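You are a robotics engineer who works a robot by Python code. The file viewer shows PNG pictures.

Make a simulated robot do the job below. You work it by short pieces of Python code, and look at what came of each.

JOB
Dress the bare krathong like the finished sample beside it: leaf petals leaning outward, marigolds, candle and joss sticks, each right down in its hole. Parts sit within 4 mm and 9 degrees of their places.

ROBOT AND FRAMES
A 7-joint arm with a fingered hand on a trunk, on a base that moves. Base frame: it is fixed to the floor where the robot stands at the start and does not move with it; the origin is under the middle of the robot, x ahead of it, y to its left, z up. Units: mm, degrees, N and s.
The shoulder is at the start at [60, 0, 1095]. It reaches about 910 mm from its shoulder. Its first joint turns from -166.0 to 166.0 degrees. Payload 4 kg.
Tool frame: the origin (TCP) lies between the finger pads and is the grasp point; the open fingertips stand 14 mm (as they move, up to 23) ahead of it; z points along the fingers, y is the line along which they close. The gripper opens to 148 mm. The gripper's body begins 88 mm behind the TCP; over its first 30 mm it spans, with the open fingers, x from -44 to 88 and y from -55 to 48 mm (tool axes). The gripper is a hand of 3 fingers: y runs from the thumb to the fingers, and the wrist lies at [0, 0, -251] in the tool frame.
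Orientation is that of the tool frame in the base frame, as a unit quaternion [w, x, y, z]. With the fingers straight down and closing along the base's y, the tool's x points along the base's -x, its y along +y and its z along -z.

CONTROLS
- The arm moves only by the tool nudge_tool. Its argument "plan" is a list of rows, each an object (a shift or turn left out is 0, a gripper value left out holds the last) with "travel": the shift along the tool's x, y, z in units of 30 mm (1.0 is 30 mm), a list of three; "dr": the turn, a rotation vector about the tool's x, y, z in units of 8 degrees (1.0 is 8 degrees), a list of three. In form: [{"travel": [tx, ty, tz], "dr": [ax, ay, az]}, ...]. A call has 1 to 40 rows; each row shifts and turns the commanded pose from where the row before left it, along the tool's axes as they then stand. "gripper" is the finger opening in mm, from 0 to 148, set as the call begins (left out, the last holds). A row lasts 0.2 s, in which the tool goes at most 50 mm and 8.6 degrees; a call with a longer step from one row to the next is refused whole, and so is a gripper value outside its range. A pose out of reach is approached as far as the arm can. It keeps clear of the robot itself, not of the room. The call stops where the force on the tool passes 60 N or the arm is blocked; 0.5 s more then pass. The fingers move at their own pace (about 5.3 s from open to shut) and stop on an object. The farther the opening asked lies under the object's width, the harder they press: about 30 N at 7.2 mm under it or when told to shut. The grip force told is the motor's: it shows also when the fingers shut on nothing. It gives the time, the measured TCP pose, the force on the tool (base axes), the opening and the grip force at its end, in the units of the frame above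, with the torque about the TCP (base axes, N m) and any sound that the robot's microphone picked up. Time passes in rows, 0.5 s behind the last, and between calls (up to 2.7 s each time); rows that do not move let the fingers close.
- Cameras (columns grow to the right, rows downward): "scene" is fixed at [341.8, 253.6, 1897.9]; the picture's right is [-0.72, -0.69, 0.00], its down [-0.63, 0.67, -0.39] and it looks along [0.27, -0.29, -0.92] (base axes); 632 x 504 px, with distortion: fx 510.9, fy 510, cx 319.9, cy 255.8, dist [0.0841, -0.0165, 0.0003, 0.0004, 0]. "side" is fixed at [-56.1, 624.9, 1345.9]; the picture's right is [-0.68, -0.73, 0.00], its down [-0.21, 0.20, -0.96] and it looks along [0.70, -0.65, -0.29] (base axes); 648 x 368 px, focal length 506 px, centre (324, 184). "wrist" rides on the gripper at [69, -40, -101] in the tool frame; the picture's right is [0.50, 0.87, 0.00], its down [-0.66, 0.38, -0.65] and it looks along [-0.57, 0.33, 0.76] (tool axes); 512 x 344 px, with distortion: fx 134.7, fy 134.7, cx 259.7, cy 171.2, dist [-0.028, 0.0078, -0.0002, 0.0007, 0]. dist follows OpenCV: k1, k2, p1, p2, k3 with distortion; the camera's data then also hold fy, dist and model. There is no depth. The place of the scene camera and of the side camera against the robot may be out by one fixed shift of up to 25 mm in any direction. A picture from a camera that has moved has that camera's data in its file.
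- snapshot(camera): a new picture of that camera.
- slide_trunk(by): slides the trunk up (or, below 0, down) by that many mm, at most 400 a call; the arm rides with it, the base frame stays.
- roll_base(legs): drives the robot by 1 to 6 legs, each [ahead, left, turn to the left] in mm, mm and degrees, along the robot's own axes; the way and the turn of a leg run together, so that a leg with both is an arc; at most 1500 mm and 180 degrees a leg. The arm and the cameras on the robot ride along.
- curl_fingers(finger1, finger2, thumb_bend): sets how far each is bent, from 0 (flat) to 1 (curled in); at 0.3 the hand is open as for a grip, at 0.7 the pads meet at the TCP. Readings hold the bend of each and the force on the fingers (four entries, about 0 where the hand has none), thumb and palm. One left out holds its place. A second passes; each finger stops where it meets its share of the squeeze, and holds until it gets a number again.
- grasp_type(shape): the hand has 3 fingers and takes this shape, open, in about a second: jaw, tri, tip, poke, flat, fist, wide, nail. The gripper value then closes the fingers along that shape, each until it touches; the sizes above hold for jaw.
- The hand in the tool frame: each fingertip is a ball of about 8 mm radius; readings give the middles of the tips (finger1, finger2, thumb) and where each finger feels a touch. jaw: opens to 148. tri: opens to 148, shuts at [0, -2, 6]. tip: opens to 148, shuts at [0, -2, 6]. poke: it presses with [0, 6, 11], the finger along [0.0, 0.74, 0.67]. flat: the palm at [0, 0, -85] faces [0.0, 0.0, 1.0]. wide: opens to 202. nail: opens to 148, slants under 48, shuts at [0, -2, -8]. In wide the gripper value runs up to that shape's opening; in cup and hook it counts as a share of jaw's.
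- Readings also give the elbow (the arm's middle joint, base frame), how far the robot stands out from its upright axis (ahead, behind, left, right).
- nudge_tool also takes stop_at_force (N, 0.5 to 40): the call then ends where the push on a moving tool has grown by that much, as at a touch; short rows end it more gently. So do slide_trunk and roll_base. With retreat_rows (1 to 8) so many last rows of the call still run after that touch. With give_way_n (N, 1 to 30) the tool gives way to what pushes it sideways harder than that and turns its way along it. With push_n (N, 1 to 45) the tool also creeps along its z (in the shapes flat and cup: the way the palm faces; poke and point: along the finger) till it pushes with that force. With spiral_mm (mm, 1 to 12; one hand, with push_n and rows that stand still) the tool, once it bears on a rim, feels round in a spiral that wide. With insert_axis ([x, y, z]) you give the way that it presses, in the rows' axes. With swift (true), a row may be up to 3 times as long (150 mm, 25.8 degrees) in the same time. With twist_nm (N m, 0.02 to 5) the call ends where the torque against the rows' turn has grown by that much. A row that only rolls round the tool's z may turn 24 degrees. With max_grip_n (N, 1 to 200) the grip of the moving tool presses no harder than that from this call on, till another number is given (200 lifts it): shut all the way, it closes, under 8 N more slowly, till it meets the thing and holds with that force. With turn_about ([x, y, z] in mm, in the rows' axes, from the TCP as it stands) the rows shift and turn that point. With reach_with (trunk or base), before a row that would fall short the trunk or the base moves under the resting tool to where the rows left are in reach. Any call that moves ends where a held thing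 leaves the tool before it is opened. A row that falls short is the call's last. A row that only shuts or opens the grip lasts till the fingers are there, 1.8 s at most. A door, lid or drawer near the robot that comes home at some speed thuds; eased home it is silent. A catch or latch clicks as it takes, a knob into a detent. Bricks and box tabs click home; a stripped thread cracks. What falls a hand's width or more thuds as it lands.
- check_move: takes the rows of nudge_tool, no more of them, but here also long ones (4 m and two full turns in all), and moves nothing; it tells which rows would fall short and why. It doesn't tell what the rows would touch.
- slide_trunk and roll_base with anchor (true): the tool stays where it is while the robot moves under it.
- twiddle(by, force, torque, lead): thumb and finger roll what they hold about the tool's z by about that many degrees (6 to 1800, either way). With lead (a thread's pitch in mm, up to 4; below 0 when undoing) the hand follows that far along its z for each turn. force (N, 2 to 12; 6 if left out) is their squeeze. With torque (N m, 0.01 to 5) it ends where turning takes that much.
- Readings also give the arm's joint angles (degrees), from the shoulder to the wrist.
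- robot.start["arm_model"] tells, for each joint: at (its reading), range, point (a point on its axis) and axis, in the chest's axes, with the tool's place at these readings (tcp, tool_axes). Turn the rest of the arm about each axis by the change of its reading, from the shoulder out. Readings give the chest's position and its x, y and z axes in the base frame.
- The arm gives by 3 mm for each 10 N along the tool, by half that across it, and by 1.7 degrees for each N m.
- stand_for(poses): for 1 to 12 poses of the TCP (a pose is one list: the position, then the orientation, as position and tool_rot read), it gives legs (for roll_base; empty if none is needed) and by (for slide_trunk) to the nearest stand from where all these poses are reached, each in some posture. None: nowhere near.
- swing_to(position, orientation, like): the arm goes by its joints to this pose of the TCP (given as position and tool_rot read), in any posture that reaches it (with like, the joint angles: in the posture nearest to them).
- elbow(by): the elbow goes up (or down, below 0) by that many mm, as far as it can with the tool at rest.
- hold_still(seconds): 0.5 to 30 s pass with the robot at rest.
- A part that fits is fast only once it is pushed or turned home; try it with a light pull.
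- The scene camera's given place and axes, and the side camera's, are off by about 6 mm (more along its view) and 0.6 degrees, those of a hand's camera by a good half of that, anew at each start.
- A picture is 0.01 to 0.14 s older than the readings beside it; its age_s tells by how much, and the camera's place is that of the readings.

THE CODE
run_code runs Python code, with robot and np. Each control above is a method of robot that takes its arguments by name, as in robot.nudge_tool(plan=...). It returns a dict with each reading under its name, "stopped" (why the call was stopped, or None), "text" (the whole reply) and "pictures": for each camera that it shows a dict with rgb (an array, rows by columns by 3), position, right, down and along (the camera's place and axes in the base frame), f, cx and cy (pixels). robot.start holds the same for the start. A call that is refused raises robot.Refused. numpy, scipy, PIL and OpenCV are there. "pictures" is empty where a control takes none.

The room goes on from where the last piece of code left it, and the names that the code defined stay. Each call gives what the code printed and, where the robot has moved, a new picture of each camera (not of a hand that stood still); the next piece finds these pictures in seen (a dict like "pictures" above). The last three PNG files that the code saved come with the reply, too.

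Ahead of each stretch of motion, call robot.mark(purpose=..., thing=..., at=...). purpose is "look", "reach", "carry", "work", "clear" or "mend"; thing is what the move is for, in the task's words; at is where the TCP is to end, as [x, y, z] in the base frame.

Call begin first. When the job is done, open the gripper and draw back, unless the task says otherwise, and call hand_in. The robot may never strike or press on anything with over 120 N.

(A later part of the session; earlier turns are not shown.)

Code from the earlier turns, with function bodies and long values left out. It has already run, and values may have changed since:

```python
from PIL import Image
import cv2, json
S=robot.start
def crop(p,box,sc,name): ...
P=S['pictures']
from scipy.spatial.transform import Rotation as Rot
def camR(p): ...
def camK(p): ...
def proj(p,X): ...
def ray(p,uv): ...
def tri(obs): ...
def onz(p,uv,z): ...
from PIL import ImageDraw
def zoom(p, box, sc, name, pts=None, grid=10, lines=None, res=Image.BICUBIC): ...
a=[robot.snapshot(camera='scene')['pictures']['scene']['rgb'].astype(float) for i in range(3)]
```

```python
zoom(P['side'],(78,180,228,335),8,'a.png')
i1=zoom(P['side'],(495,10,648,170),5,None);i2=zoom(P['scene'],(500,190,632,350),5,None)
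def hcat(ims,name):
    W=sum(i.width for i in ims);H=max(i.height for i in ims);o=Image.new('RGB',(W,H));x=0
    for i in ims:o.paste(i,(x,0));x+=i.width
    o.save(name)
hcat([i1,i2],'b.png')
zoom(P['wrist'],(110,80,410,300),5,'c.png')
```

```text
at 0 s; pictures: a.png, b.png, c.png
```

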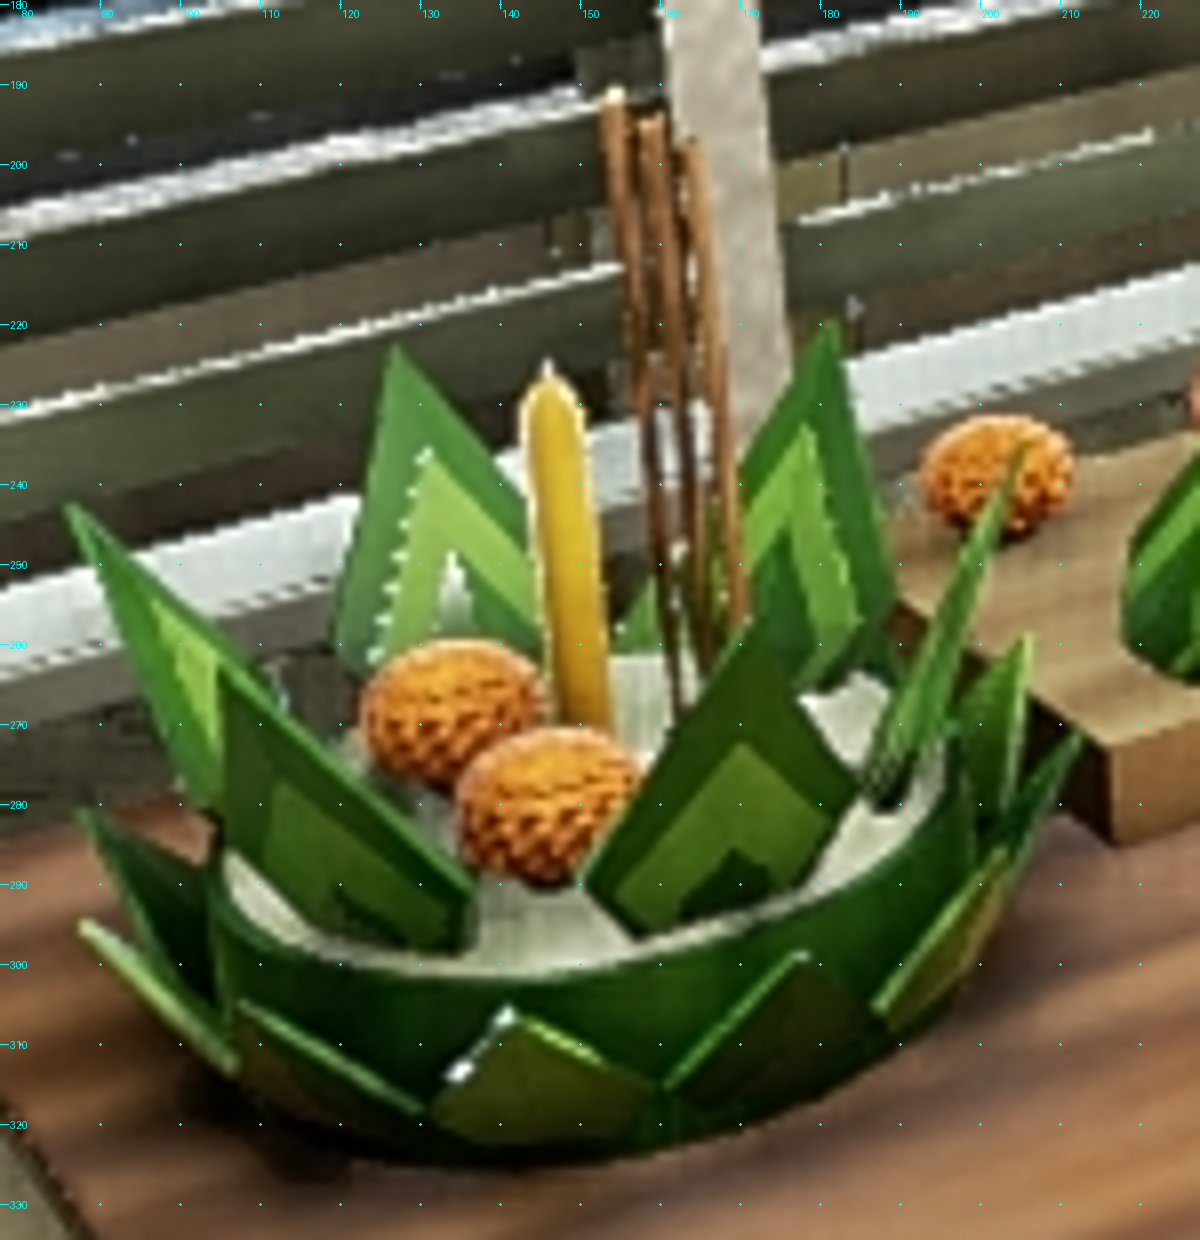

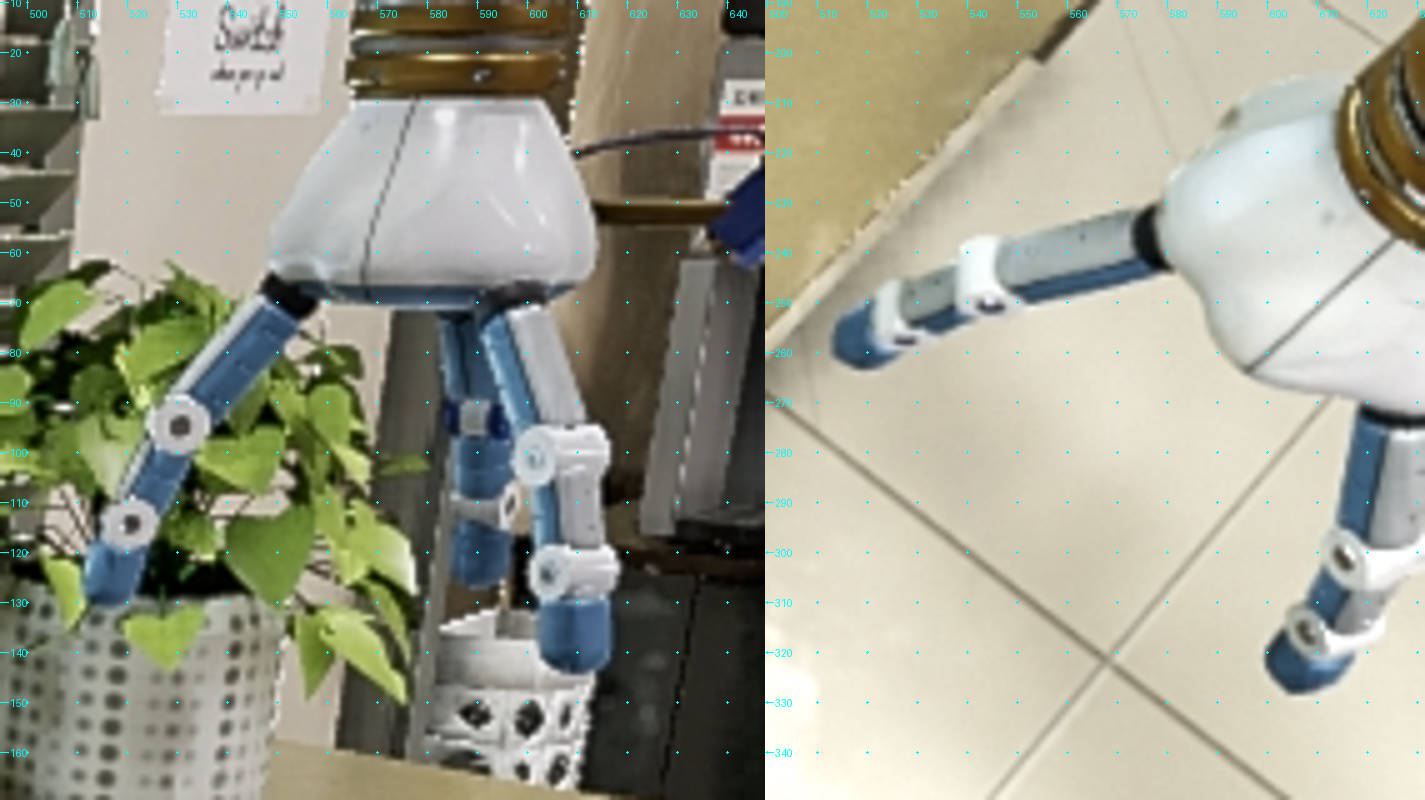

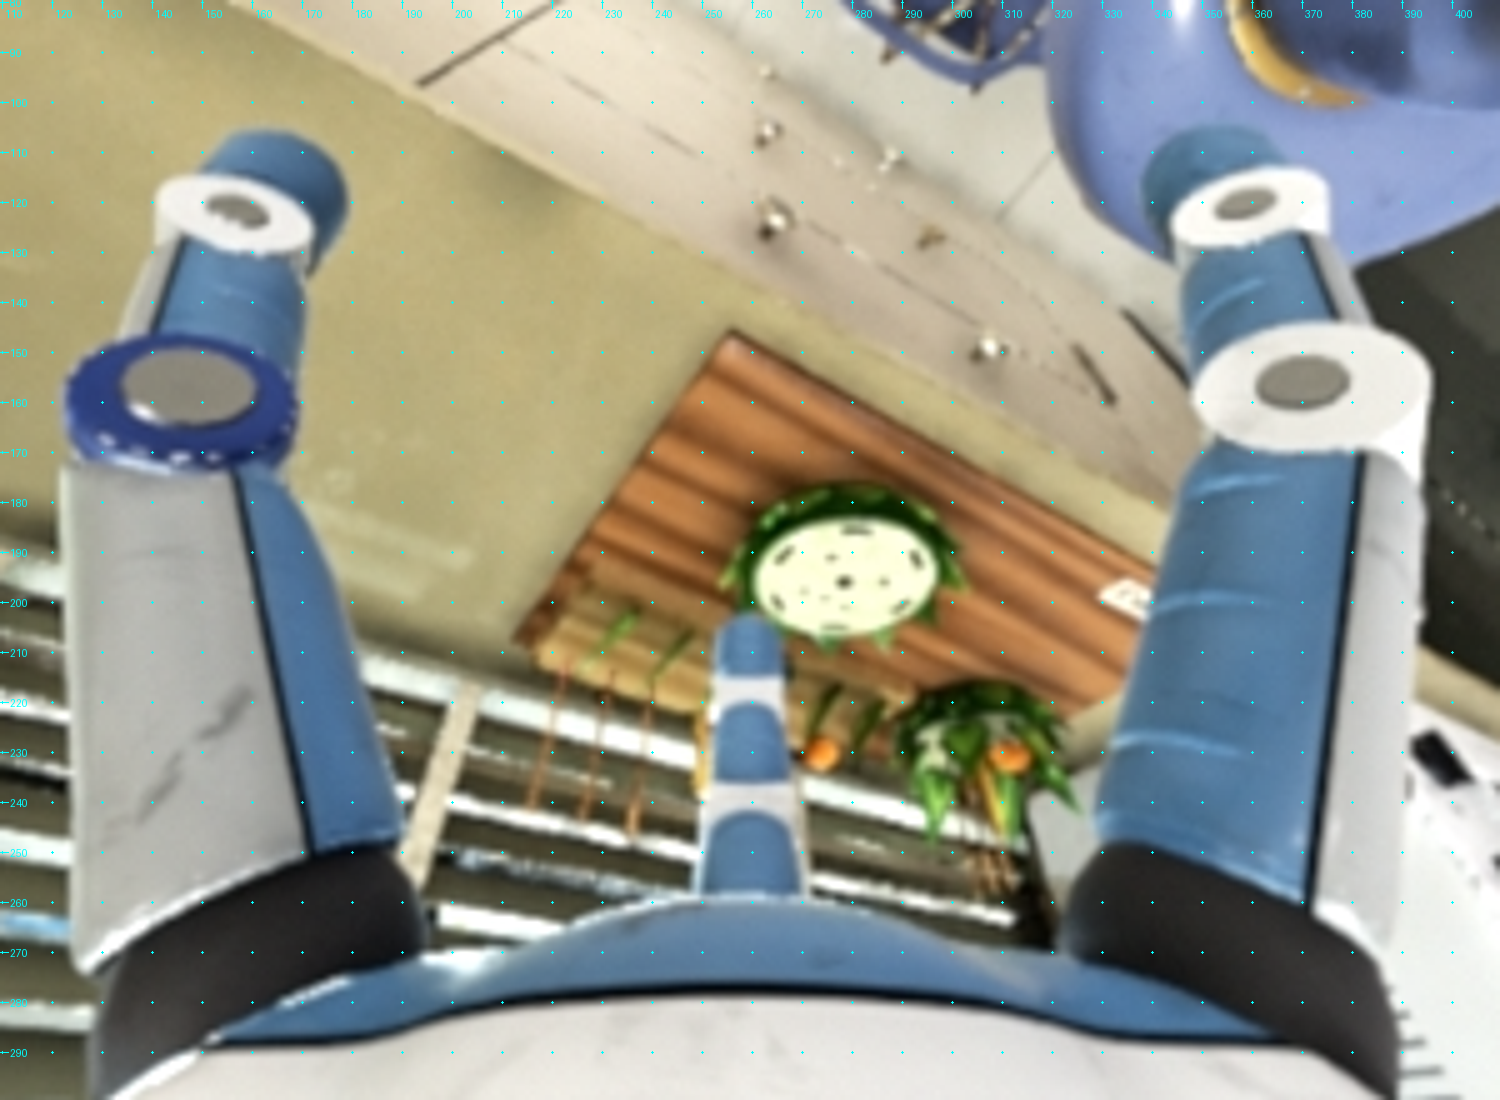

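```python
def blob(p,uv,r=(4,4),it=3):
    g=p['rgb'].astype(float).mean(2); u,v=uv
    for _ in range(it):
        yy,xx=np.mgrid[:g.shape[0],:g.shape[1]]
        m=((xx-u)/r[0])**2+((yy-v)/r[1])**2<=1
        bg=np.percentile(g[m],75); w=np.clip(bg-g-12,0,None)*m
        u=(w*xx).sum()/w.sum(); v=(w*yy).sum()/w.sum()
    return np.array([u,v])
from scipy import ndimage as ndi
def blob2(p,uv,drop=30,R=10):
    g=p['rgb'].astype(float)[:,:,:2].mean(2); u,v=int(round(uv[0])),int(round(uv[1]))
    s=g[v-R:v+R+1,u-R:u+R+1]; bg=np.percentile(s,70)
    lab,n=ndi.label(s<bg-drop,np.ones((3,3)))
    yy,xx=np.mgrid[-R:R+1,-R:R+1]
    dd=np.where(lab>0,xx**2+yy**2,1e9); l=lab.flat[np.argmin(dd)]
    w=(bg-drop*.5-s)*(lab==l)
    return np.array([u+(w*xx).sum()/w.sum(),v+(w*yy).sum()/w.sum()]),int((lab==l).sum())
sc0={'hc':(328,311.5),'hm1':(344.5,309),'hm2':(324.3,327.4),'hj1':(326,295.2),'hj2':(318.6,302),'hj3':(311,308.7),
's1':(321,283.4),'s2':(350.1,291.6),'s3':(358,320.4),'s4':(335.5,341.5),'s5':(305.3,332.5),'s6':(298.6,303)}
sd0={'hc':(344.3,258.3),'hm1':(362,257.5),'hm2':(339.7,266.1),'hj1':(342.5,250.8),'hj2':(334.3,253.6),'hj3':(326,256.7),
's1':(338,245.2),'s2':(368.2,249.5),'s3':(376.5,263.3),'s4':(351.5,273.4),'s5':(318.6,268),'s6':(313.5,253.8)}
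for k in sc0:
    a,n=blob2(P['scene'],sc0[k]);b,m=blob2(P['side'],sd0[k])
    print(k,a-sc0[k],n,b-sd0[k],m)
    if np.linalg.norm(a-sc0[k])<.7: sc0[k]=a
    if np.linalg.norm(b-sd0[k])<.7: sd0[k]=b
sc0.update({'pt1':(222.8,288.4),'pt2':(245.7,269.3),'pt3':(268.3,250.3),'pt4':(289.7,232.6),'pt5':(311,214.8),'pt6':(331.2,197.8),
'jt1':(255.8,180.3),'jt2':(277.3,167.6),'jt3':(291.8,153.4),'ct':(235.8,213.6),'m1':(185.6,277.9),'m2':(215.2,254.1),
'rk1':(211.5,334.6),'rk2':(343.7,220.3),'sct':(139.9,351.8),'sj1':(136.6,325.2),'sj2':(144.1,334),'sj3':(152.3,342.8),
'sp1':(166,304.4),'sp2':(112.3,316.8),'sp3':(87.2,368.5),'sp4':(119.3,410),'sm1':(136,358.3),'sm2':(154.5,380),
'k1':(316.3,263.6),'k2':(342.6,264.6),'k3':(364.6,277),'k4':(378.3,299.3),'k12':(293.5,275.2),'k11':(278.6,295.5),'k10':(277,322.2)})
sd0.update({'pt1':(238.2,222),'pt2':(263.8,215),'pt3':(287.2,208.7),'pt4':(309.5,202.6),'pt5':(330.3,197),'pt6':(349.3,191.7),
'jt1':(284.7,158.6),'jt2':(303.6,155.4),'jt3':(317.5,152.5),'ct':(262,185.5),'m1':(202.1,239),'m2':(235.5,229.5),
'rk1':(216.5,272.5),'rk2':(362.2,223.8),'sct':(145.9,224.5),'sj1':(154.1,190.8),'sj2':(158.8,194),'sj3':(163.8,197),
'sp1':(181.2,219.4),'sp2':(126.8,222),'sp3':(85.8,242.3),'sp4':(105,261.5),'sm1':(134,269),'sm2':(146.2,280.2),
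'k1':(334.3,234.3),'k2':(359.8,235),'k3':(383.2,240.2),'k4':(397.5,250.3),'k12':(310,237.3),'k11':(293.7,246.5),'k10':(288.6,258.6)})
X0={}
for k in sc0:
    X,e=tri([(P['scene'],np.array(sc0[k])),(P['side'],np.array(sd0[k]))]);X0[k]=X;print(k,X,e)
def Rq(q): return Rot.from_quat([q[1],q[2],q[3],q[0]]).as_matrix()
def tips(r): return np.array(r['position'])+np.array(r['fingertips'])@Rq(r['tool_rot']).T
print(tips(S),proj(P['scene'],tips(S)),proj(P['side'],tips(S)),proj(P['wrist'],tips(S)),proj(P['wrist'],X0['hc']))
```

```text
hc [0.09 0.05] 50 [0.07 0.11] 26
hm1 [-0.02  0.12] 19 [0.09 0.04] 10
hm2 [-0.08  0.04] 22 [-0.02  0.08] 12
hj1 [-0.  0.] 10 [0.08 0.06] 6
hj2 [0.04 0.03] 12 [0.15 0.07] 5
hj3 [0.02 0.09] 10 [0.17 0.07] 5
s1 [ 0.07 -0.03] 48 [-0.69  0.  ] 19
s2 [0.02 0.05] 51 [-0.13  0.05] 20
s3 [-0.   -0.01] 47 [0.04 0.07] 26
s4 [-0.05 -0.04] 52 [-0.36  0.07] 27
s5 [ 0.   -0.04] 49 [0.01 0.09] 25
s6 [ 0.07 -0.21] 50 [-0.03  0.05] 22
hc [527.9   33.98 955.5 ] [array([ 0.4 , -0.01]), array([-0.42,  0.  ])]
hm1 [508.26   8.76 955.88] [array([ 0.48, -0.01]), array([-0.51,  0.01])]
hm2 [511.9   61.63 955.1 ] [array([ 0.43, -0.02]), array([-0.47,  0.  ])]
hj1 [553.58  12.74 955.18] [array([ 0.32, -0.01]), array([-0.34,  0.  ])]
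hj2 [554.37  32.8  955.51] [array([ 0.26, -0.01]), array([-0.27,  0.  ])]
hj3 [555.61  52.58 955.15] [array([ 0.31, -0.02]), array([-0.33, -0.  ])]
s1 [577.62   2.14 955.68] [array([ 0.03, -0.  ]), array([-0.03,  0.  ])]
s2 [524.25 -24.84 955.99] [array([ 0.42, -0.01]), array([-0.44,  0.01])]
s3 [474.69   7.56 955.84] [array([ 0.45, -0.  ]), array([-0.49,  0.02])]
s4 [478.48  66.99 955.36] [array([ 0.25, -0.01]), array([-0.28,  0.  ])]
s5 [531.19  93.34 955.13] [array([ 0.34, -0.02]), array([-0.37, -0.  ])]
s6 [581.46  60.23 954.59] [array([ 0.28, -0.02]), array([-0.29, -0.  ])]
pt1 [ 688.47  148.35 1009.93] [array([-0.32,  0.04]), array([0.32, 0.02])]
pt2 [ 685.05   93.41 1010.76] [array([-0.02,  0.  ]), array([0.02, 0.  ])]
pt3 [ 682.76   37.62 1010.55] [array([-0.23,  0.02]), array([0.22, 0.01])]
pt4 [ 678.98  -16.91 1011.52] [array([ 0.06, -0.  ]), array([-0.06, -0.  ])]
pt5 [ 676.13  -72.85 1011.65] [array([ 0., -0.]), array([-0.,  0.])]
pt6 [ 673.39 -127.43 1012.17] [array([-0.08,  0.  ]), array([ 0.07, -0.  ])]
jt1 [ 771.28  -27.63 1085.24] [array([ 0.32, -0.02]), array([-0.27, -0.01])]
jt2 [ 761.93  -73.45 1086.37] [array([ 0.07, -0.  ]), array([-0.06, -0.  ])]
jt3 [ 764.17 -115.23 1085.79] [array([ 0.53, -0.03]), array([-0.45, -0.01])]
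ct [ 771.24   33.28 1037.73] [array([-0.08,  0.01]), array([0.08, 0.  ])]
m1 [777.67 176.59 956.58] [array([ 0.01, -0.  ]), array([-0.01, -0.  ])]
m2 [773.24 102.79 957.65] [array([ 0.24, -0.03]), array([-0.23, -0.02])]
rk1 [660.98 216.67 941.1 ] [array([ 0.11, -0.02]), array([-0.12, -0.01])]
rk2 [ 642.48 -136.08  944.05] [array([ 0.37, -0.01]), array([-0.36,  0.01])]
sct [ 688.34  320.69 1050.97] [array([-0.24,  0.06]), array([0.25, 0.03])]
sj1 [ 706.94  293.78 1097.22] [array([-0.11,  0.02]), array([0.1 , 0.02])]
sj2 [ 687.38  294.9  1096.61] [array([-0.22,  0.05]), array([0.21, 0.03])]
sj3 [ 667.29  295.57 1096.49] [array([-0.6 ,  0.14]), array([0.59, 0.08])]
sp1 [ 732.03  238.76 1026.31] [array([-0.12,  0.02]), array([0.12, 0.01])]
sp2 [ 780.78  316.26 1027.93] [array([-0.13,  0.03]), array([0.13, 0.02])]
sp3 [ 739.03  398.72 1027.12] [array([-0.35,  0.11]), array([0.37, 0.06])]
sp4 [ 646.62  403.27 1027.82] [array([-0.22,  0.07]), array([0.25, 0.03])]
sm1 [717.14 338.21 968.51] [array([ 0.45, -0.11]), array([-0.48, -0.05])]
sm2 [663.02 340.62 969.41] [array([-0.01,  0.  ]), array([0.01, 0.  ])]
k1 [611.07 -20.77 961.45] [array([ 0.51, -0.02]), array([-0.51,  0.  ])]
k2 [572.24 -54.16 962.34] [array([ 0.08, -0.  ]), array([-0.08,  0.  ])]
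k3 [522.33 -64.66 963.83] [array([ 0.6, -0. ]), array([-0.61,  0.02])]
k4 [473.3  -48.05 964.18] [array([0.37, 0.01]), array([-0.39,  0.02])]
k12 [625.95  29.16 964.76] [array([ 0.16, -0.01]), array([-0.16, -0.  ])]
k11 [617.44  77.77 962.88] [array([ 0.46, -0.04]), array([-0.47, -0.01])]
k10 [582.28 117.55 963.14] [array([ 0.1 , -0.01]), array([-0.1, -0. ])]
[[ 197.1 -171.4 1180.8]
 [ 340.3 -170.7 1181. ]
 [ 268.2 -293.9 1180.4]] [[600.8  319.92]
 [514.49 256.21]
 [602.95 232.5 ]] [[603.52 148.42]
 [511.75 134.42]
 [585.96 131.26]] [[346.62 120.43]
 [259.03 209.27]
 [171.53 120.79]] [[280.39 198.07]]
at 0 s; pictures: none, as the robot has not moved
```

```python
zoom(P['scene'],(280,280,632,504),4,'a.png',grid=20)
zoom(P['side'],(330,130,648,368),4,'b.png',grid=20)
zoom(P['wrist'],(160,0,512,200),4,'c.png',grid=20)
for n,a,b in [('f2',(519.5,256.5),(517.3,124.5)),('f1',(607,320.5),(609.8,137)),('boardR',(436.5,299.5),(462,273)),('boardL',(69,354),(62,291)),('tape',(287,150),(313,207)),('tape2',(151,261),(172,238)),('knob',(362,411),(471,345))]:
    print(n,tri([(P['scene'],np.array(a)),(P['side'],np.array(b))]))
for k,uv in dict(j1=(264.2,218.4),j2=(280.1,205.4),j3=(296,193),c=(242.7,235.8)).items(): print(k,onz(P['scene'],uv,942.5))
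print(onz(P['scene'],[(582,172),(500,266),(300,480)],905))
for pos in [[770,-115,1090],[775,176,975],[690,150,1000],[530,30,1100]]:
    print(pos,robot.stand_for(poses=[pos+[0,0,1,0]])['text'])
```

```text
f2 (array([ 332.91, -166.29, 1198.66]), [array([1.72, 0.18]), array([-1.48,  0.32])])
f1 (array([ 192.17, -167.23, 1198.49]), [array([1.96, 0.4 ]), array([-1.77,  0.47])])
boardR (array([ 395.67, -144.5 ,  914.15]), [array([0.42, 0.03]), array([-0.45,  0.03])])
boardL (array([838.44, 422.79, 910.7 ]), [array([ 0.89, -0.26]), array([-0.95, -0.12])])
tape (array([ 869.92, -193.99,  910.23]), [array([ 0.57, -0.03]), array([-0.5 , -0.01])])
tape2 (array([863.96, 198.46, 938.29]), [array([ 0.16, -0.03]), array([-0.15, -0.02])])
knob (array([307.26,  88.94, 921.75]), [array([34.38,  8.28]), array([-45.7 ,  -5.53])])
j1 [767.39 -24.49 942.5 ]
j2 [765.3 -69.3 942.5]
j3 [ 762.09 -114.09  942.5 ]
c [770.37  34.2  942.5 ]
[[ 352.91 -602.77  905.  ]
 [ 348.19 -295.46  905.  ]
 [ 364.6   280.41  905.  ]]
[770, -115, 1090] legs: None
by: None
[775, 176, 975] legs: None
by: None
[690, 150, 1000] legs: [[75.0, 75.0, 0.0]]
by: 0.0
[530, 30, 1100] legs: []
by: 0.0
at 0 s; pictures: scene, wrist, side, a.png, b.png, c.png
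```

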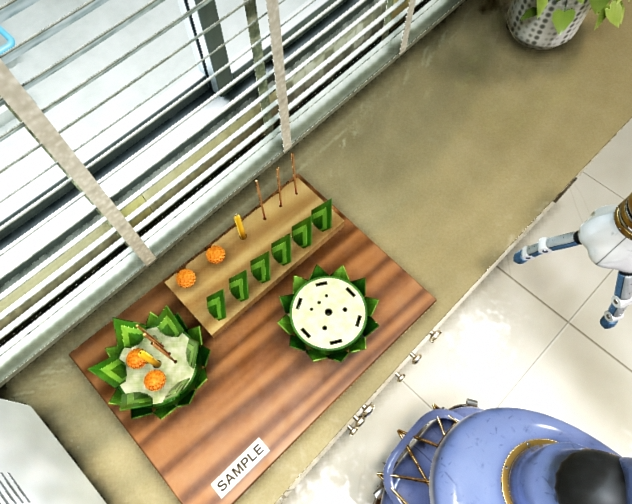

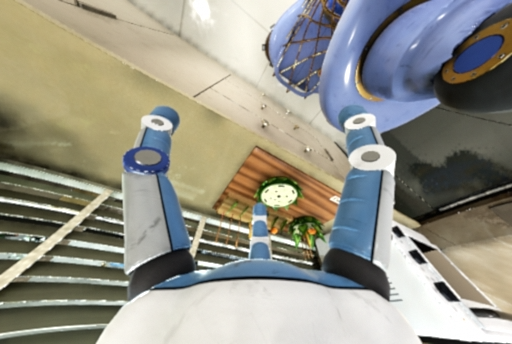

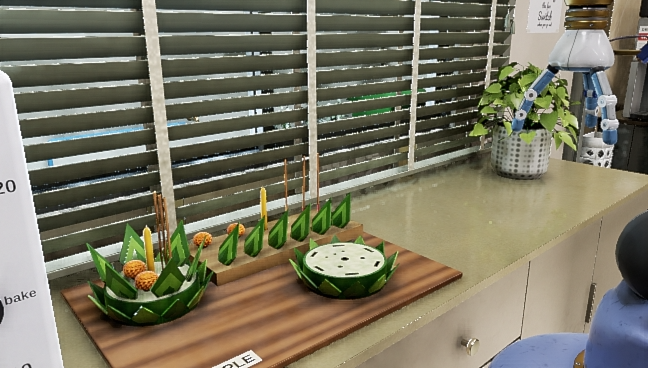

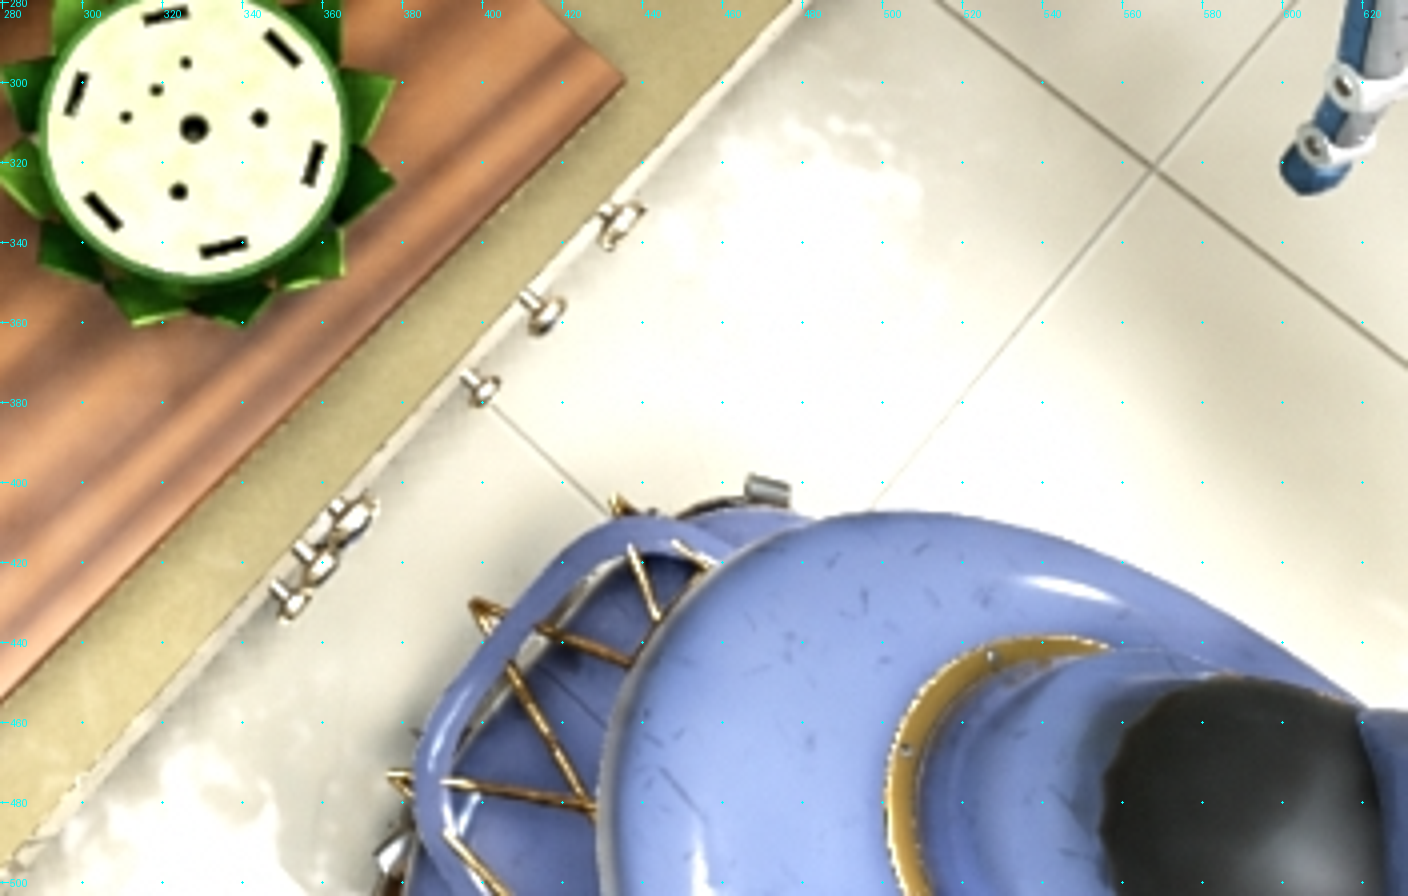

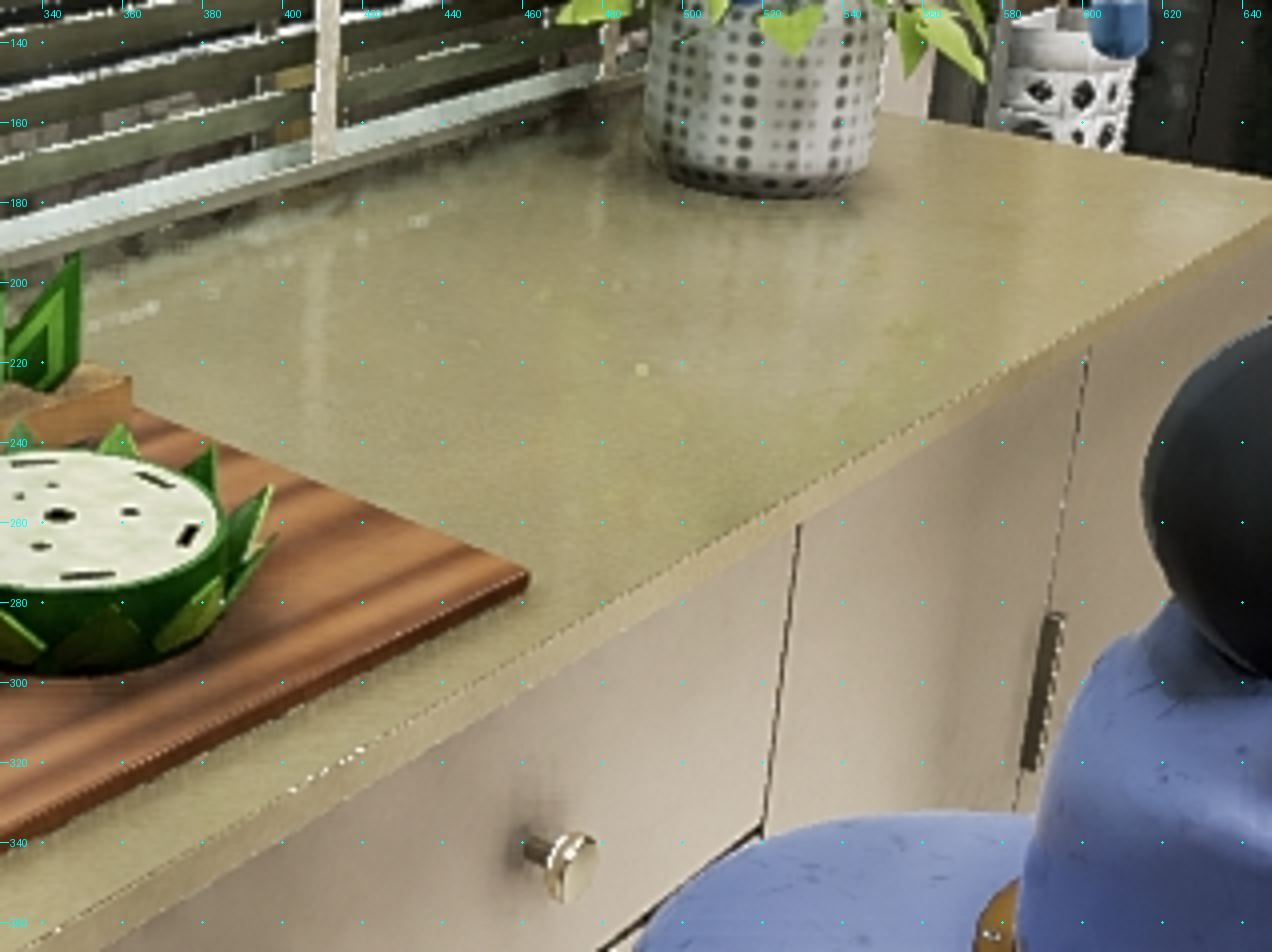

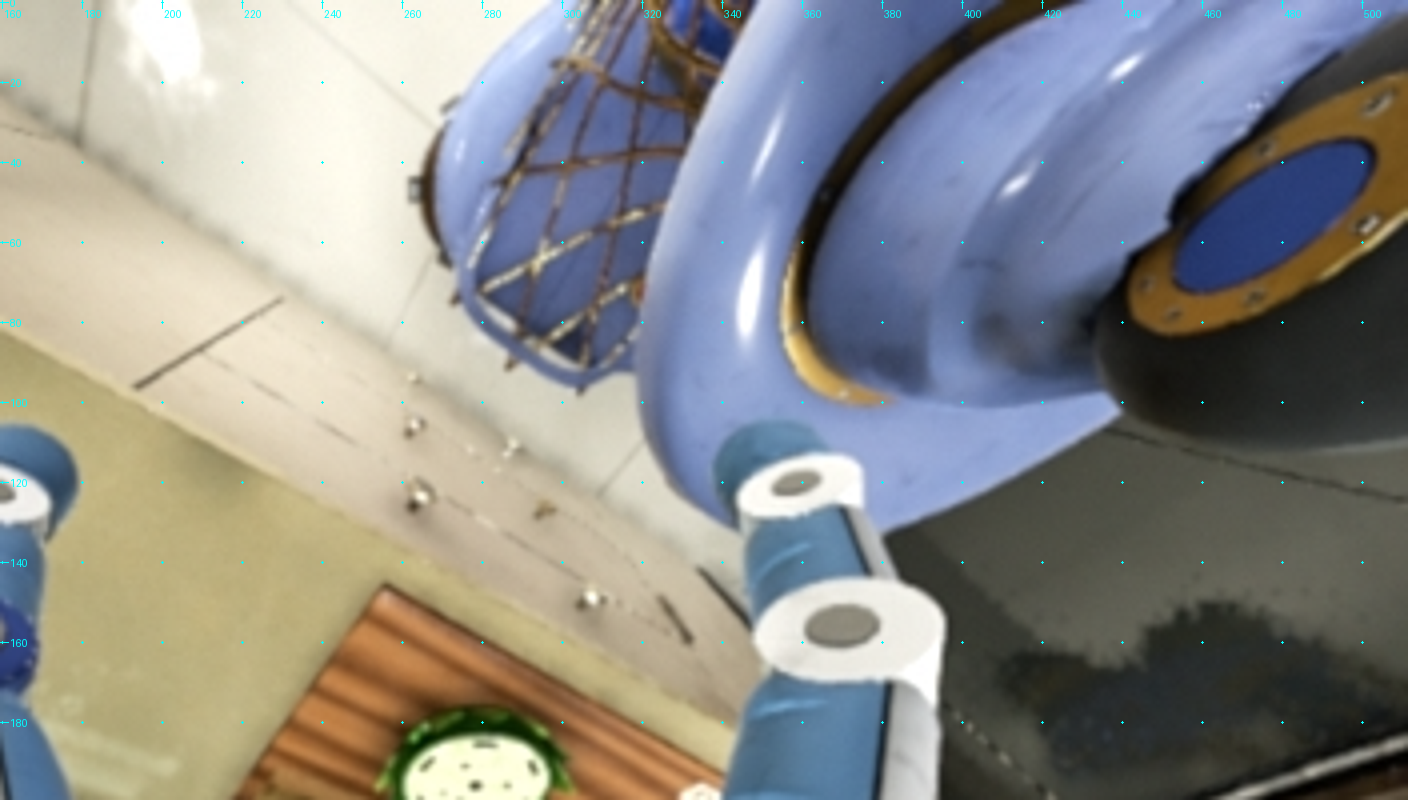

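```python
sh=np.array([6,-4,-18.])
Psc=dict(P['scene']);Psc['position']=P['scene']['position']+sh
Psd=dict(P['side']);Psd['position']=P['side']['position']+sh
for a,b in [((433,404),(273,75)),((398,430),(286,91)),((376,473),(304,98)),((471,402),(263,46.5)),((435,335),(264.5,123.5)),((416,358),(263,105.5)),((400,376),(262.7,93.6)),((368,409),(307.5,149)),((328.1,311.5),(278.4,195.8)),((436.5,299.5),(255.5,145.5))]:
    print(a,tri([(Psc,np.array(a)),(P['wrist'],np.array(b))]))
print(tri([(Psc,np.array((436,336))),(Psd,np.array((474,347)))]))
print(onz(Psc,[(582,172),(500,266),(300,480),(478,280),(280,493)],887))
for z in (0,100,200,300,400): print(z,onz(Psc,[(398,430),(405,440),(376,473),(433,404),(374,492)],z)[:,:2].round().tolist())
for z in (850,900,930): print(z,onz(Psc,[(430,480),(440,445),(460,420)],z)[:,:2].round().tolist())
```

```text
(433, 404) (array([ 235.78, -134.03,  258.26]), [array([0.63, 0.96]), array([-0.39,  0.43])])
(398, 430) (array([265.47,  -5.57, 245.66]), [array([0.3 , 0.49]), array([-0.19,  0.18])])
(376, 473) (array([236.73, 128.88, 248.35]), [array([0.39, 0.61]), array([-0.23,  0.21])])
(471, 402) (array([ 143.82, -257.72,  124.77]), [array([0.23, 0.3 ]), array([-0.12,  0.17])])
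(435, 335) (array([ 362.01, -132.97,  769.18]), [array([-0.25, -0.66]), array([ 0.32, -0.22])])
(416, 358) (array([ 362.01, -134.38,  520.8 ]), [array([-0.15, -0.35]), array([ 0.15, -0.12])])
(400, 376) (array([ 361.53, -134.09,  235.34]), [array([0.46, 0.94]), array([-0.36,  0.32])])
(368, 409) (array([363.61,  88.6 , 776.16]), [array([0.04, 0.08]), array([-0.04,  0.02])])
(328.1, 311.5) (array([534.1 ,  31.  , 940.79]), [array([-0.03, -0.17]), array([ 0.07, -0.04])])
(436.5, 299.5) (array([ 402.48, -149.1 ,  893.42]), [array([-0.  , -0.01]), array([ 0.01, -0.  ])])
(array([ 356.33, -134.11,  766.15]), [array([0.84, 0.08]), array([-1.  ,  0.04])])
[[ 358.91 -606.77  887.  ]
 [ 354.19 -299.46  887.  ]
 [ 370.6   276.41  887.  ]
 [ 368.04 -243.31  887.  ]
 [ 381.71  314.65  887.  ]]
0 [[255.0, -44.0], [217.0, -36.0], [222.0, 110.0], [222.0, -196.0], [190.0, 157.0]]
100 [[260.0, -29.0], [224.0, -21.0], [229.0, 117.0], [228.0, -172.0], [198.0, 162.0]]
200 [[265.0, -13.0], [231.0, -6.0], [235.0, 125.0], [235.0, -149.0], [207.0, 167.0]]
300 [[270.0, 2.0], [238.0, 9.0], [242.0, 132.0], [242.0, -125.0], [215.0, 172.0]]
400 [[275.0, 18.0], [245.0, 25.0], [249.0, 140.0], [248.0, -101.0], [224.0, 177.0]]
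850 [[201.0, 114.0], [224.0, 54.0], [224.0, -7.0]]
900 [[208.0, 120.0], [230.0, 64.0], [230.0, 5.0]]
930 [[213.0, 124.0], [234.0, 70.0], [234.0, 13.0]]
at 0 s; pictures: none, as the robot has not moved
```

```python
from scipy.spatial.transform import Slerp
LOG=[]
def rec(r,name):
    pics=dict(r['pictures'])
    for c in ('scene','side','wrist'):
        if c not in pics: pics[c]=robot.snapshot(camera=c)['pictures'][c]
    e=dict(r);e['pictures']=pics;e['name']=name;LOG.append(e);return e
def show(r):
    print({k:r.get(k) for k in ('stopped','t','position','tool_rot','contact_force','torque','grip_width','finger_force','finger forces','fingertips','joint angles','chest position')})
rec(S,'start')
robot.mark(purpose='reach',thing='leaf petal',at=[678,-112,975])
r=robot.roll_base(legs=[[55,25,0]]);print(r['text']);cur=rec(r,'rolled')
for k,p in cur['pictures'].items(): print(k,p['position'],p['along'])
```

```text
t: 1.3
position: [322.8, -188.4, 1186.8]
tool_rot: [0.0, 0.0, 1.0, 0.0]
contact_force: [0.1, 0.4, 0.5]
torque: [-0.04, 0.0, 0.0]
grip_width: 147.6
finger_force: 0.2
shape: jaw
bend: [0.3, 0.3, 0.3]
finger forces: [0.0, 0.0, 0.0, 0.1, 0.1, 0.1]
fingertips: [[71.3, 40.4, 5.9], [-71.9, 41.1, 5.7], [0.2, -82.1, 6.3]]
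joint angles: [-28.2, -23.9, -53.0, 106.5, -18.9, 88.5, -111.8]
elbow: [27.8, -54.5, 1412.1]
trunk travel left (down, up): [-530.0, 60.0]
robot x, y, heading: [52.9, 25.5, 0.0]
stands out: [351.0, 327.0, 337.0, 303.0]
chest position: [54.0, 23.9, 1095.8]
chest axes: [[1.0, 0.0, -0.0003], [0.0, 1.0, -0.0002], [0.0003, 0.0002, 1.0]]
scene [ 341.8  253.6 1897.9] [ 0.27 -0.29 -0.92]
side [ -56.1  624.9 1345.9] [ 0.7  -0.65 -0.29]
wrist [ 252.3 -227.4 1287.8] [ 0.57  0.33 -0.76]
at 1 s; pictures: scene, wrist, side
```

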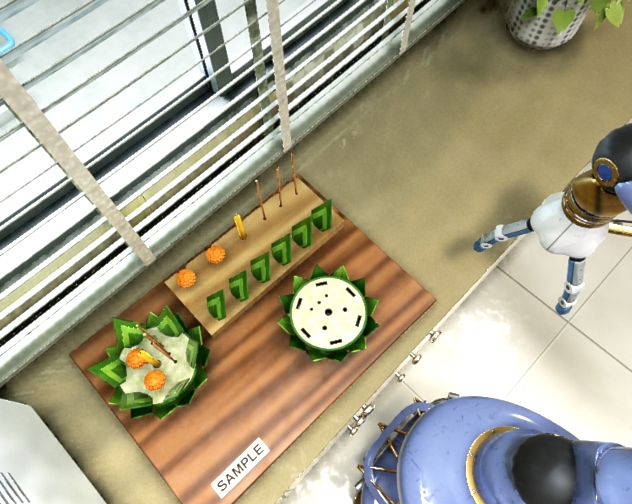

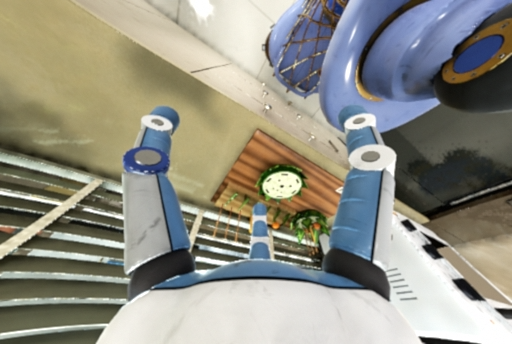

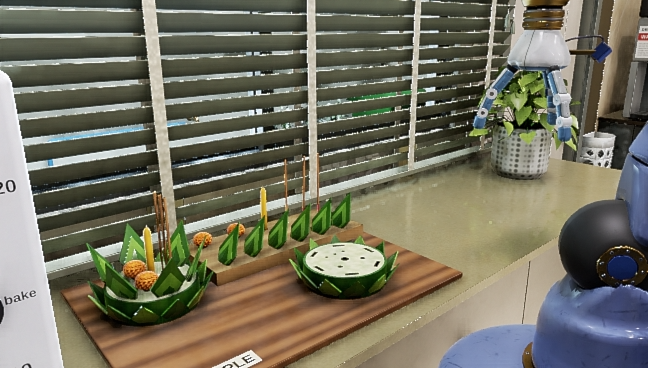

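```python
pe={1:[((206,297),(218.3,249)),((225.7,316.8),(235.5,257)),((218.5,320.2),(228,265.3)),((207.5,310.5),(218,260))],
2:[((228.4,278.4),(244,241)),((248.3,297.8),(261.5,248.5)),((240.7,301),(253.5,256.3)),((229.7,291.5),(243.8,251.5))],
3:[((249.8,260.6),(268,233.7)),((270,279.3),(286,240.7)),((262,282.6),(277.7,248.4)),((251,273.5),(268,243.7))],
4:[((270.7,243.2),(290.7,226.7)),((290.7,261.5),(308.8,233.4)),((283,265),(300.5,241)),((272,256),(290.7,236.5))],
5:[((291.2,226.2),(311.7,220.5)),((311,244.2),(330,226.8)),((303.3,247.8),(321.8,234.2)),((292.3,239),(311.8,229.7))],
6:[((310.6,210),(331.7,214.3)),((330.8,227.6),(349.5,220.3)),((322.5,231.2),(341.5,227.5)),((311.8,222.7),(331.7,223.3))]}
for i,L in pe.items():
    Q=[tri([(P['scene'],np.array(a)),(P['side'],np.array(b))])[0] for a,b in L]
    t=X0['pt%d'%i]
    print(i,[ (q-t).round(1).tolist() for q in Q])
sp=np.array([X0['sp%d'%i] for i in (1,2,3,4)]);print(np.linalg.norm(sp[:,:2]-X0['sct'][:2],axis=1))
print(onz(P['scene'],(156.5,363.5),953))
```

```text
1 [[32.0, 27.0, -56.2], [-26.7, 27.6, -52.4], [-17.0, 39.5, -68.2], [13.0, 41.4, -67.5]]
2 [[32.1, 26.4, -56.0], [-26.9, 27.5, -52.2], [-16.0, 39.5, -67.9], [13.9, 40.9, -67.6]]
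3 [[31.1, 27.1, -54.9], [-27.9, 27.9, -51.4], [-16.3, 40.2, -67.6], [13.1, 41.8, -66.6]]
4 [[31.3, 26.1, -54.7], [-27.4, 27.6, -51.6], [-16.0, 39.6, -68.1], [13.7, 41.0, -67.0]]
5 [[31.2, 26.3, -54.8], [-27.7, 28.4, -51.6], [-16.1, 40.1, -68.2], [13.4, 41.9, -66.4]]
6 [[30.1, 26.2, -53.8], [-28.6, 28.9, -50.9], [-16.3, 40.5, -67.7], [12.7, 42.0, -65.9]]
[92.85 92.55 93.05 92.53]
[689.32 321.09 953.  ]
at 1 s; pictures: none, as the robot has not moved
```

```python
Z=np.array([0,0,1.])
def uvec(phi): return np.array([np.cos(np.radians(phi)),np.sin(np.radians(phi)),0])
def Rpetal(phi,al,flip=False):
    u=uvec(phi);a=np.radians(al);z=-(u*np.sin(a)+Z*np.cos(a));y=-u*np.cos(a)+Z*np.sin(a)
    if flip:y=-y
    return np.stack([np.cross(y,z),y,z],1)
def pose(r): return np.array(r['position'],float),Rq(r['tool_rot'])
def rows_from(poses,p0,R0):
    rows=[]
    for p,R in poses:
        rows.append({'travel':(R0.T@(p-p0)/30).tolist(),'dr':(np.degrees(Rot.from_matrix(R0.T@R).as_rotvec())/8).tolist()});p0,R0=p,R
    return rows
def timed(f,v=40,w=7.5,ease=True):
    # f: s in [0,1] -> (p,R); resample to rows at bounded speed with soft ends
    ss=np.linspace(0,1,301);Q=[f(s) for s in ss]
    c=[0]
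    for (a,A),(b,B) in zip(Q,Q[1:]):
        c.append(c[-1]+max(np.linalg.norm(b-a)/v,np.degrees(Rot.from_matrix(A.T@B).magnitude())/w,1e-9))
    c=np.array(c);T=c[-1];n=1
    while True:
        wt=np.array([min(1,(i+1)/2.5,(n-i)/2.5) if ease else 1 for i in range(n)])
        if wt.sum()>=T:break
        n+=1
    return [f(min(1,s)) for s in np.interp(np.cumsum(wt)/wt.sum()*T,c,ss)]
def line(p0,R0,p1,R1):
    rv=Rot.from_matrix(R0.T@R1).as_rotvec()
    return lambda s:(p0+(np.array(p1)-p0)*s,R0@Rot.from_rotvec(rv*s).as_matrix())
def run(poses,name,still=0,**kw):
    global cur,CMD
    rows=rows_from(poses,*CMD)+[{'travel':[0,0,0]}]*still
    r=robot.nudge_tool(plan=rows,**kw);cur=rec(r,name)
    if poses: CMD=poses[-1]
    cur['cmd']=CMD
    p,R=pose(cur)
    print(name,'n',len(rows),'stop',r['stopped'],'t',r['t'],'p',p,'err',p-CMD[0],np.degrees(Rot.from_matrix(R@CMD[1].T).as_rotvec()),'F',r['contact_force'],'grip',r['grip_width'],r['finger_force'],'q',r['joint angles'])
    return cur
def chk(poses):
    print(robot.check_move(plan=rows_from(poses,*CMD))['text'])
CMD=pose(cur)
Rg=Rpetal(-93.2,28)
tip6=X0['pt6']+np.array([6,-3.5,-17])
pre=tip6-Rg[:,2]*35
f=line(*CMD,pre,Rg)
chk([f(.55),f(1),(tip6+Rg[:,2]*35,Rg)])
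robot.mark(purpose='reach',thing='leaf petal',at=(tip6+Rg[:,2]*35).round().tolist())
run(timed(line(*CMD,*f(.6))),'way1',gripper=44);print(cur['text'])
```

```text
every row is in reach
fingertips at the last pose, as now bent (base frame): [[611.0, -71.0, 978.0], [753.0, -79.0, 978.0], [676.0, -183.0, 921.0]]
way1 n 8 stop None t 3.4 p [ 535.6 -162.6 1090.9] err [-0.6   1.16  0.54] [-0.12 -0.01  0.15] F [-1.1, -0.5, -0.1] grip 47.6 8.1 q [-7.0, 35.9, -60.8, 82.2, 41.4, 93.3, -143.3]
t: 3.4
position: [535.6, -162.6, 1090.9]
tool_rot: [0.004, 0.015, 0.989, 0.145]
contact_force: [-1.1, -0.5, -0.1]
torque: [-0.02, -0.01, 0.02]
grip_width: 47.6
finger_force: 8.1
shape: jaw
bend: [0.6, 0.6, 0.56]
finger forces: [0.0, 0.0, 0.1, 0.0, 0.0, 0.1]
fingertips: [[23.5, 12.8, 5.1], [-22.7, 13.4, 4.8], [-0.3, -32.8, 5.6]]
joint angles: [-7.0, 35.9, -60.8, 82.2, 41.4, 93.3, -143.3]
elbow: [329.4, 19.0, 1357.1]
joints allow a turn about the tool's z of: [330.0, -30.0]
trunk travel left (down, up): [-530.0, 60.0]
robot x, y, heading: [52.6, 25.3, 0.0]
stands out: [544.0, 327.0, 336.0, 319.0]
chest position: [54.4, 24.3, 1095.1]
chest axes: [[1.0, 0.0, 0.0001], [0.0, 1.0, 0.0], [-0.0001, 0.0, 1.0]]
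at 3 s; pictures: scene, wrist, side
```

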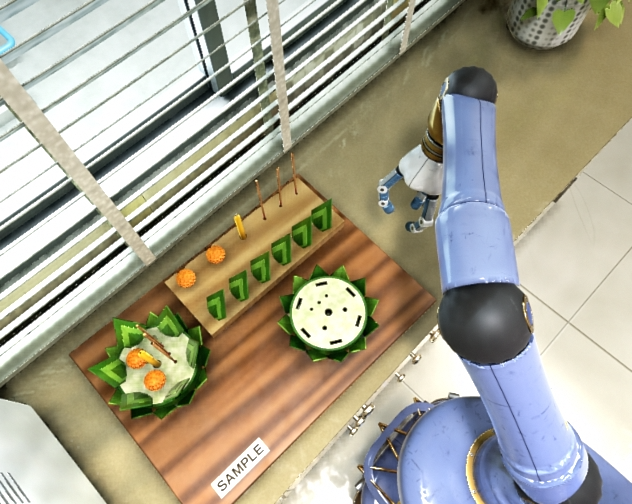

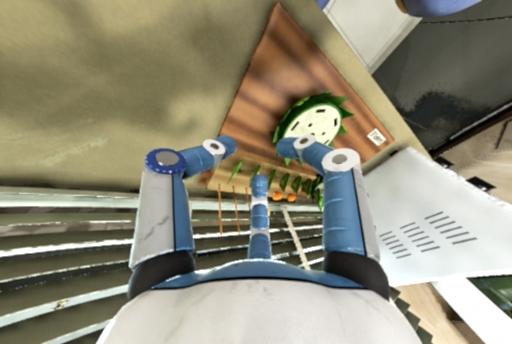

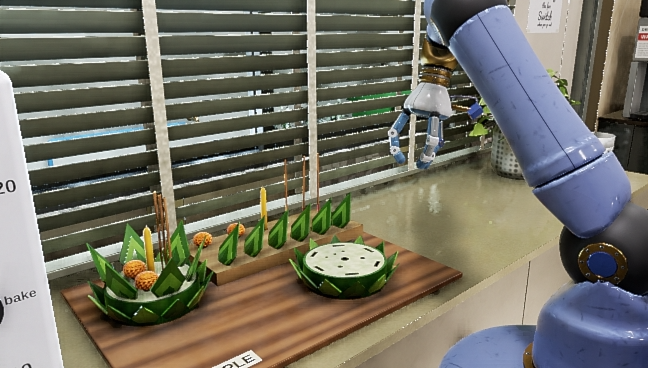

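```python
r=robot.snapshot(camera='wrist');print(r['text'])
def fresh():
    global cur
    r=robot.snapshot(camera='wrist');e=dict(cur);e.update({k:v for k,v in r.items() if k!='stopped'});e['pictures']=r['pictures']
    n=cur['name'];LOG.pop();cur=rec(e,n);return cur
fresh();C=cur['pictures']
hcat([zoom(C['side'],(380,60,490,180),7,None),zoom(C['scene'],(365,130,465,250),7,None)],'a.png')
zoom(C['wrist'],(130,80,380,260),6,'b.png')
```

```text
taken
at 3 s; pictures: a.png, b.png
```

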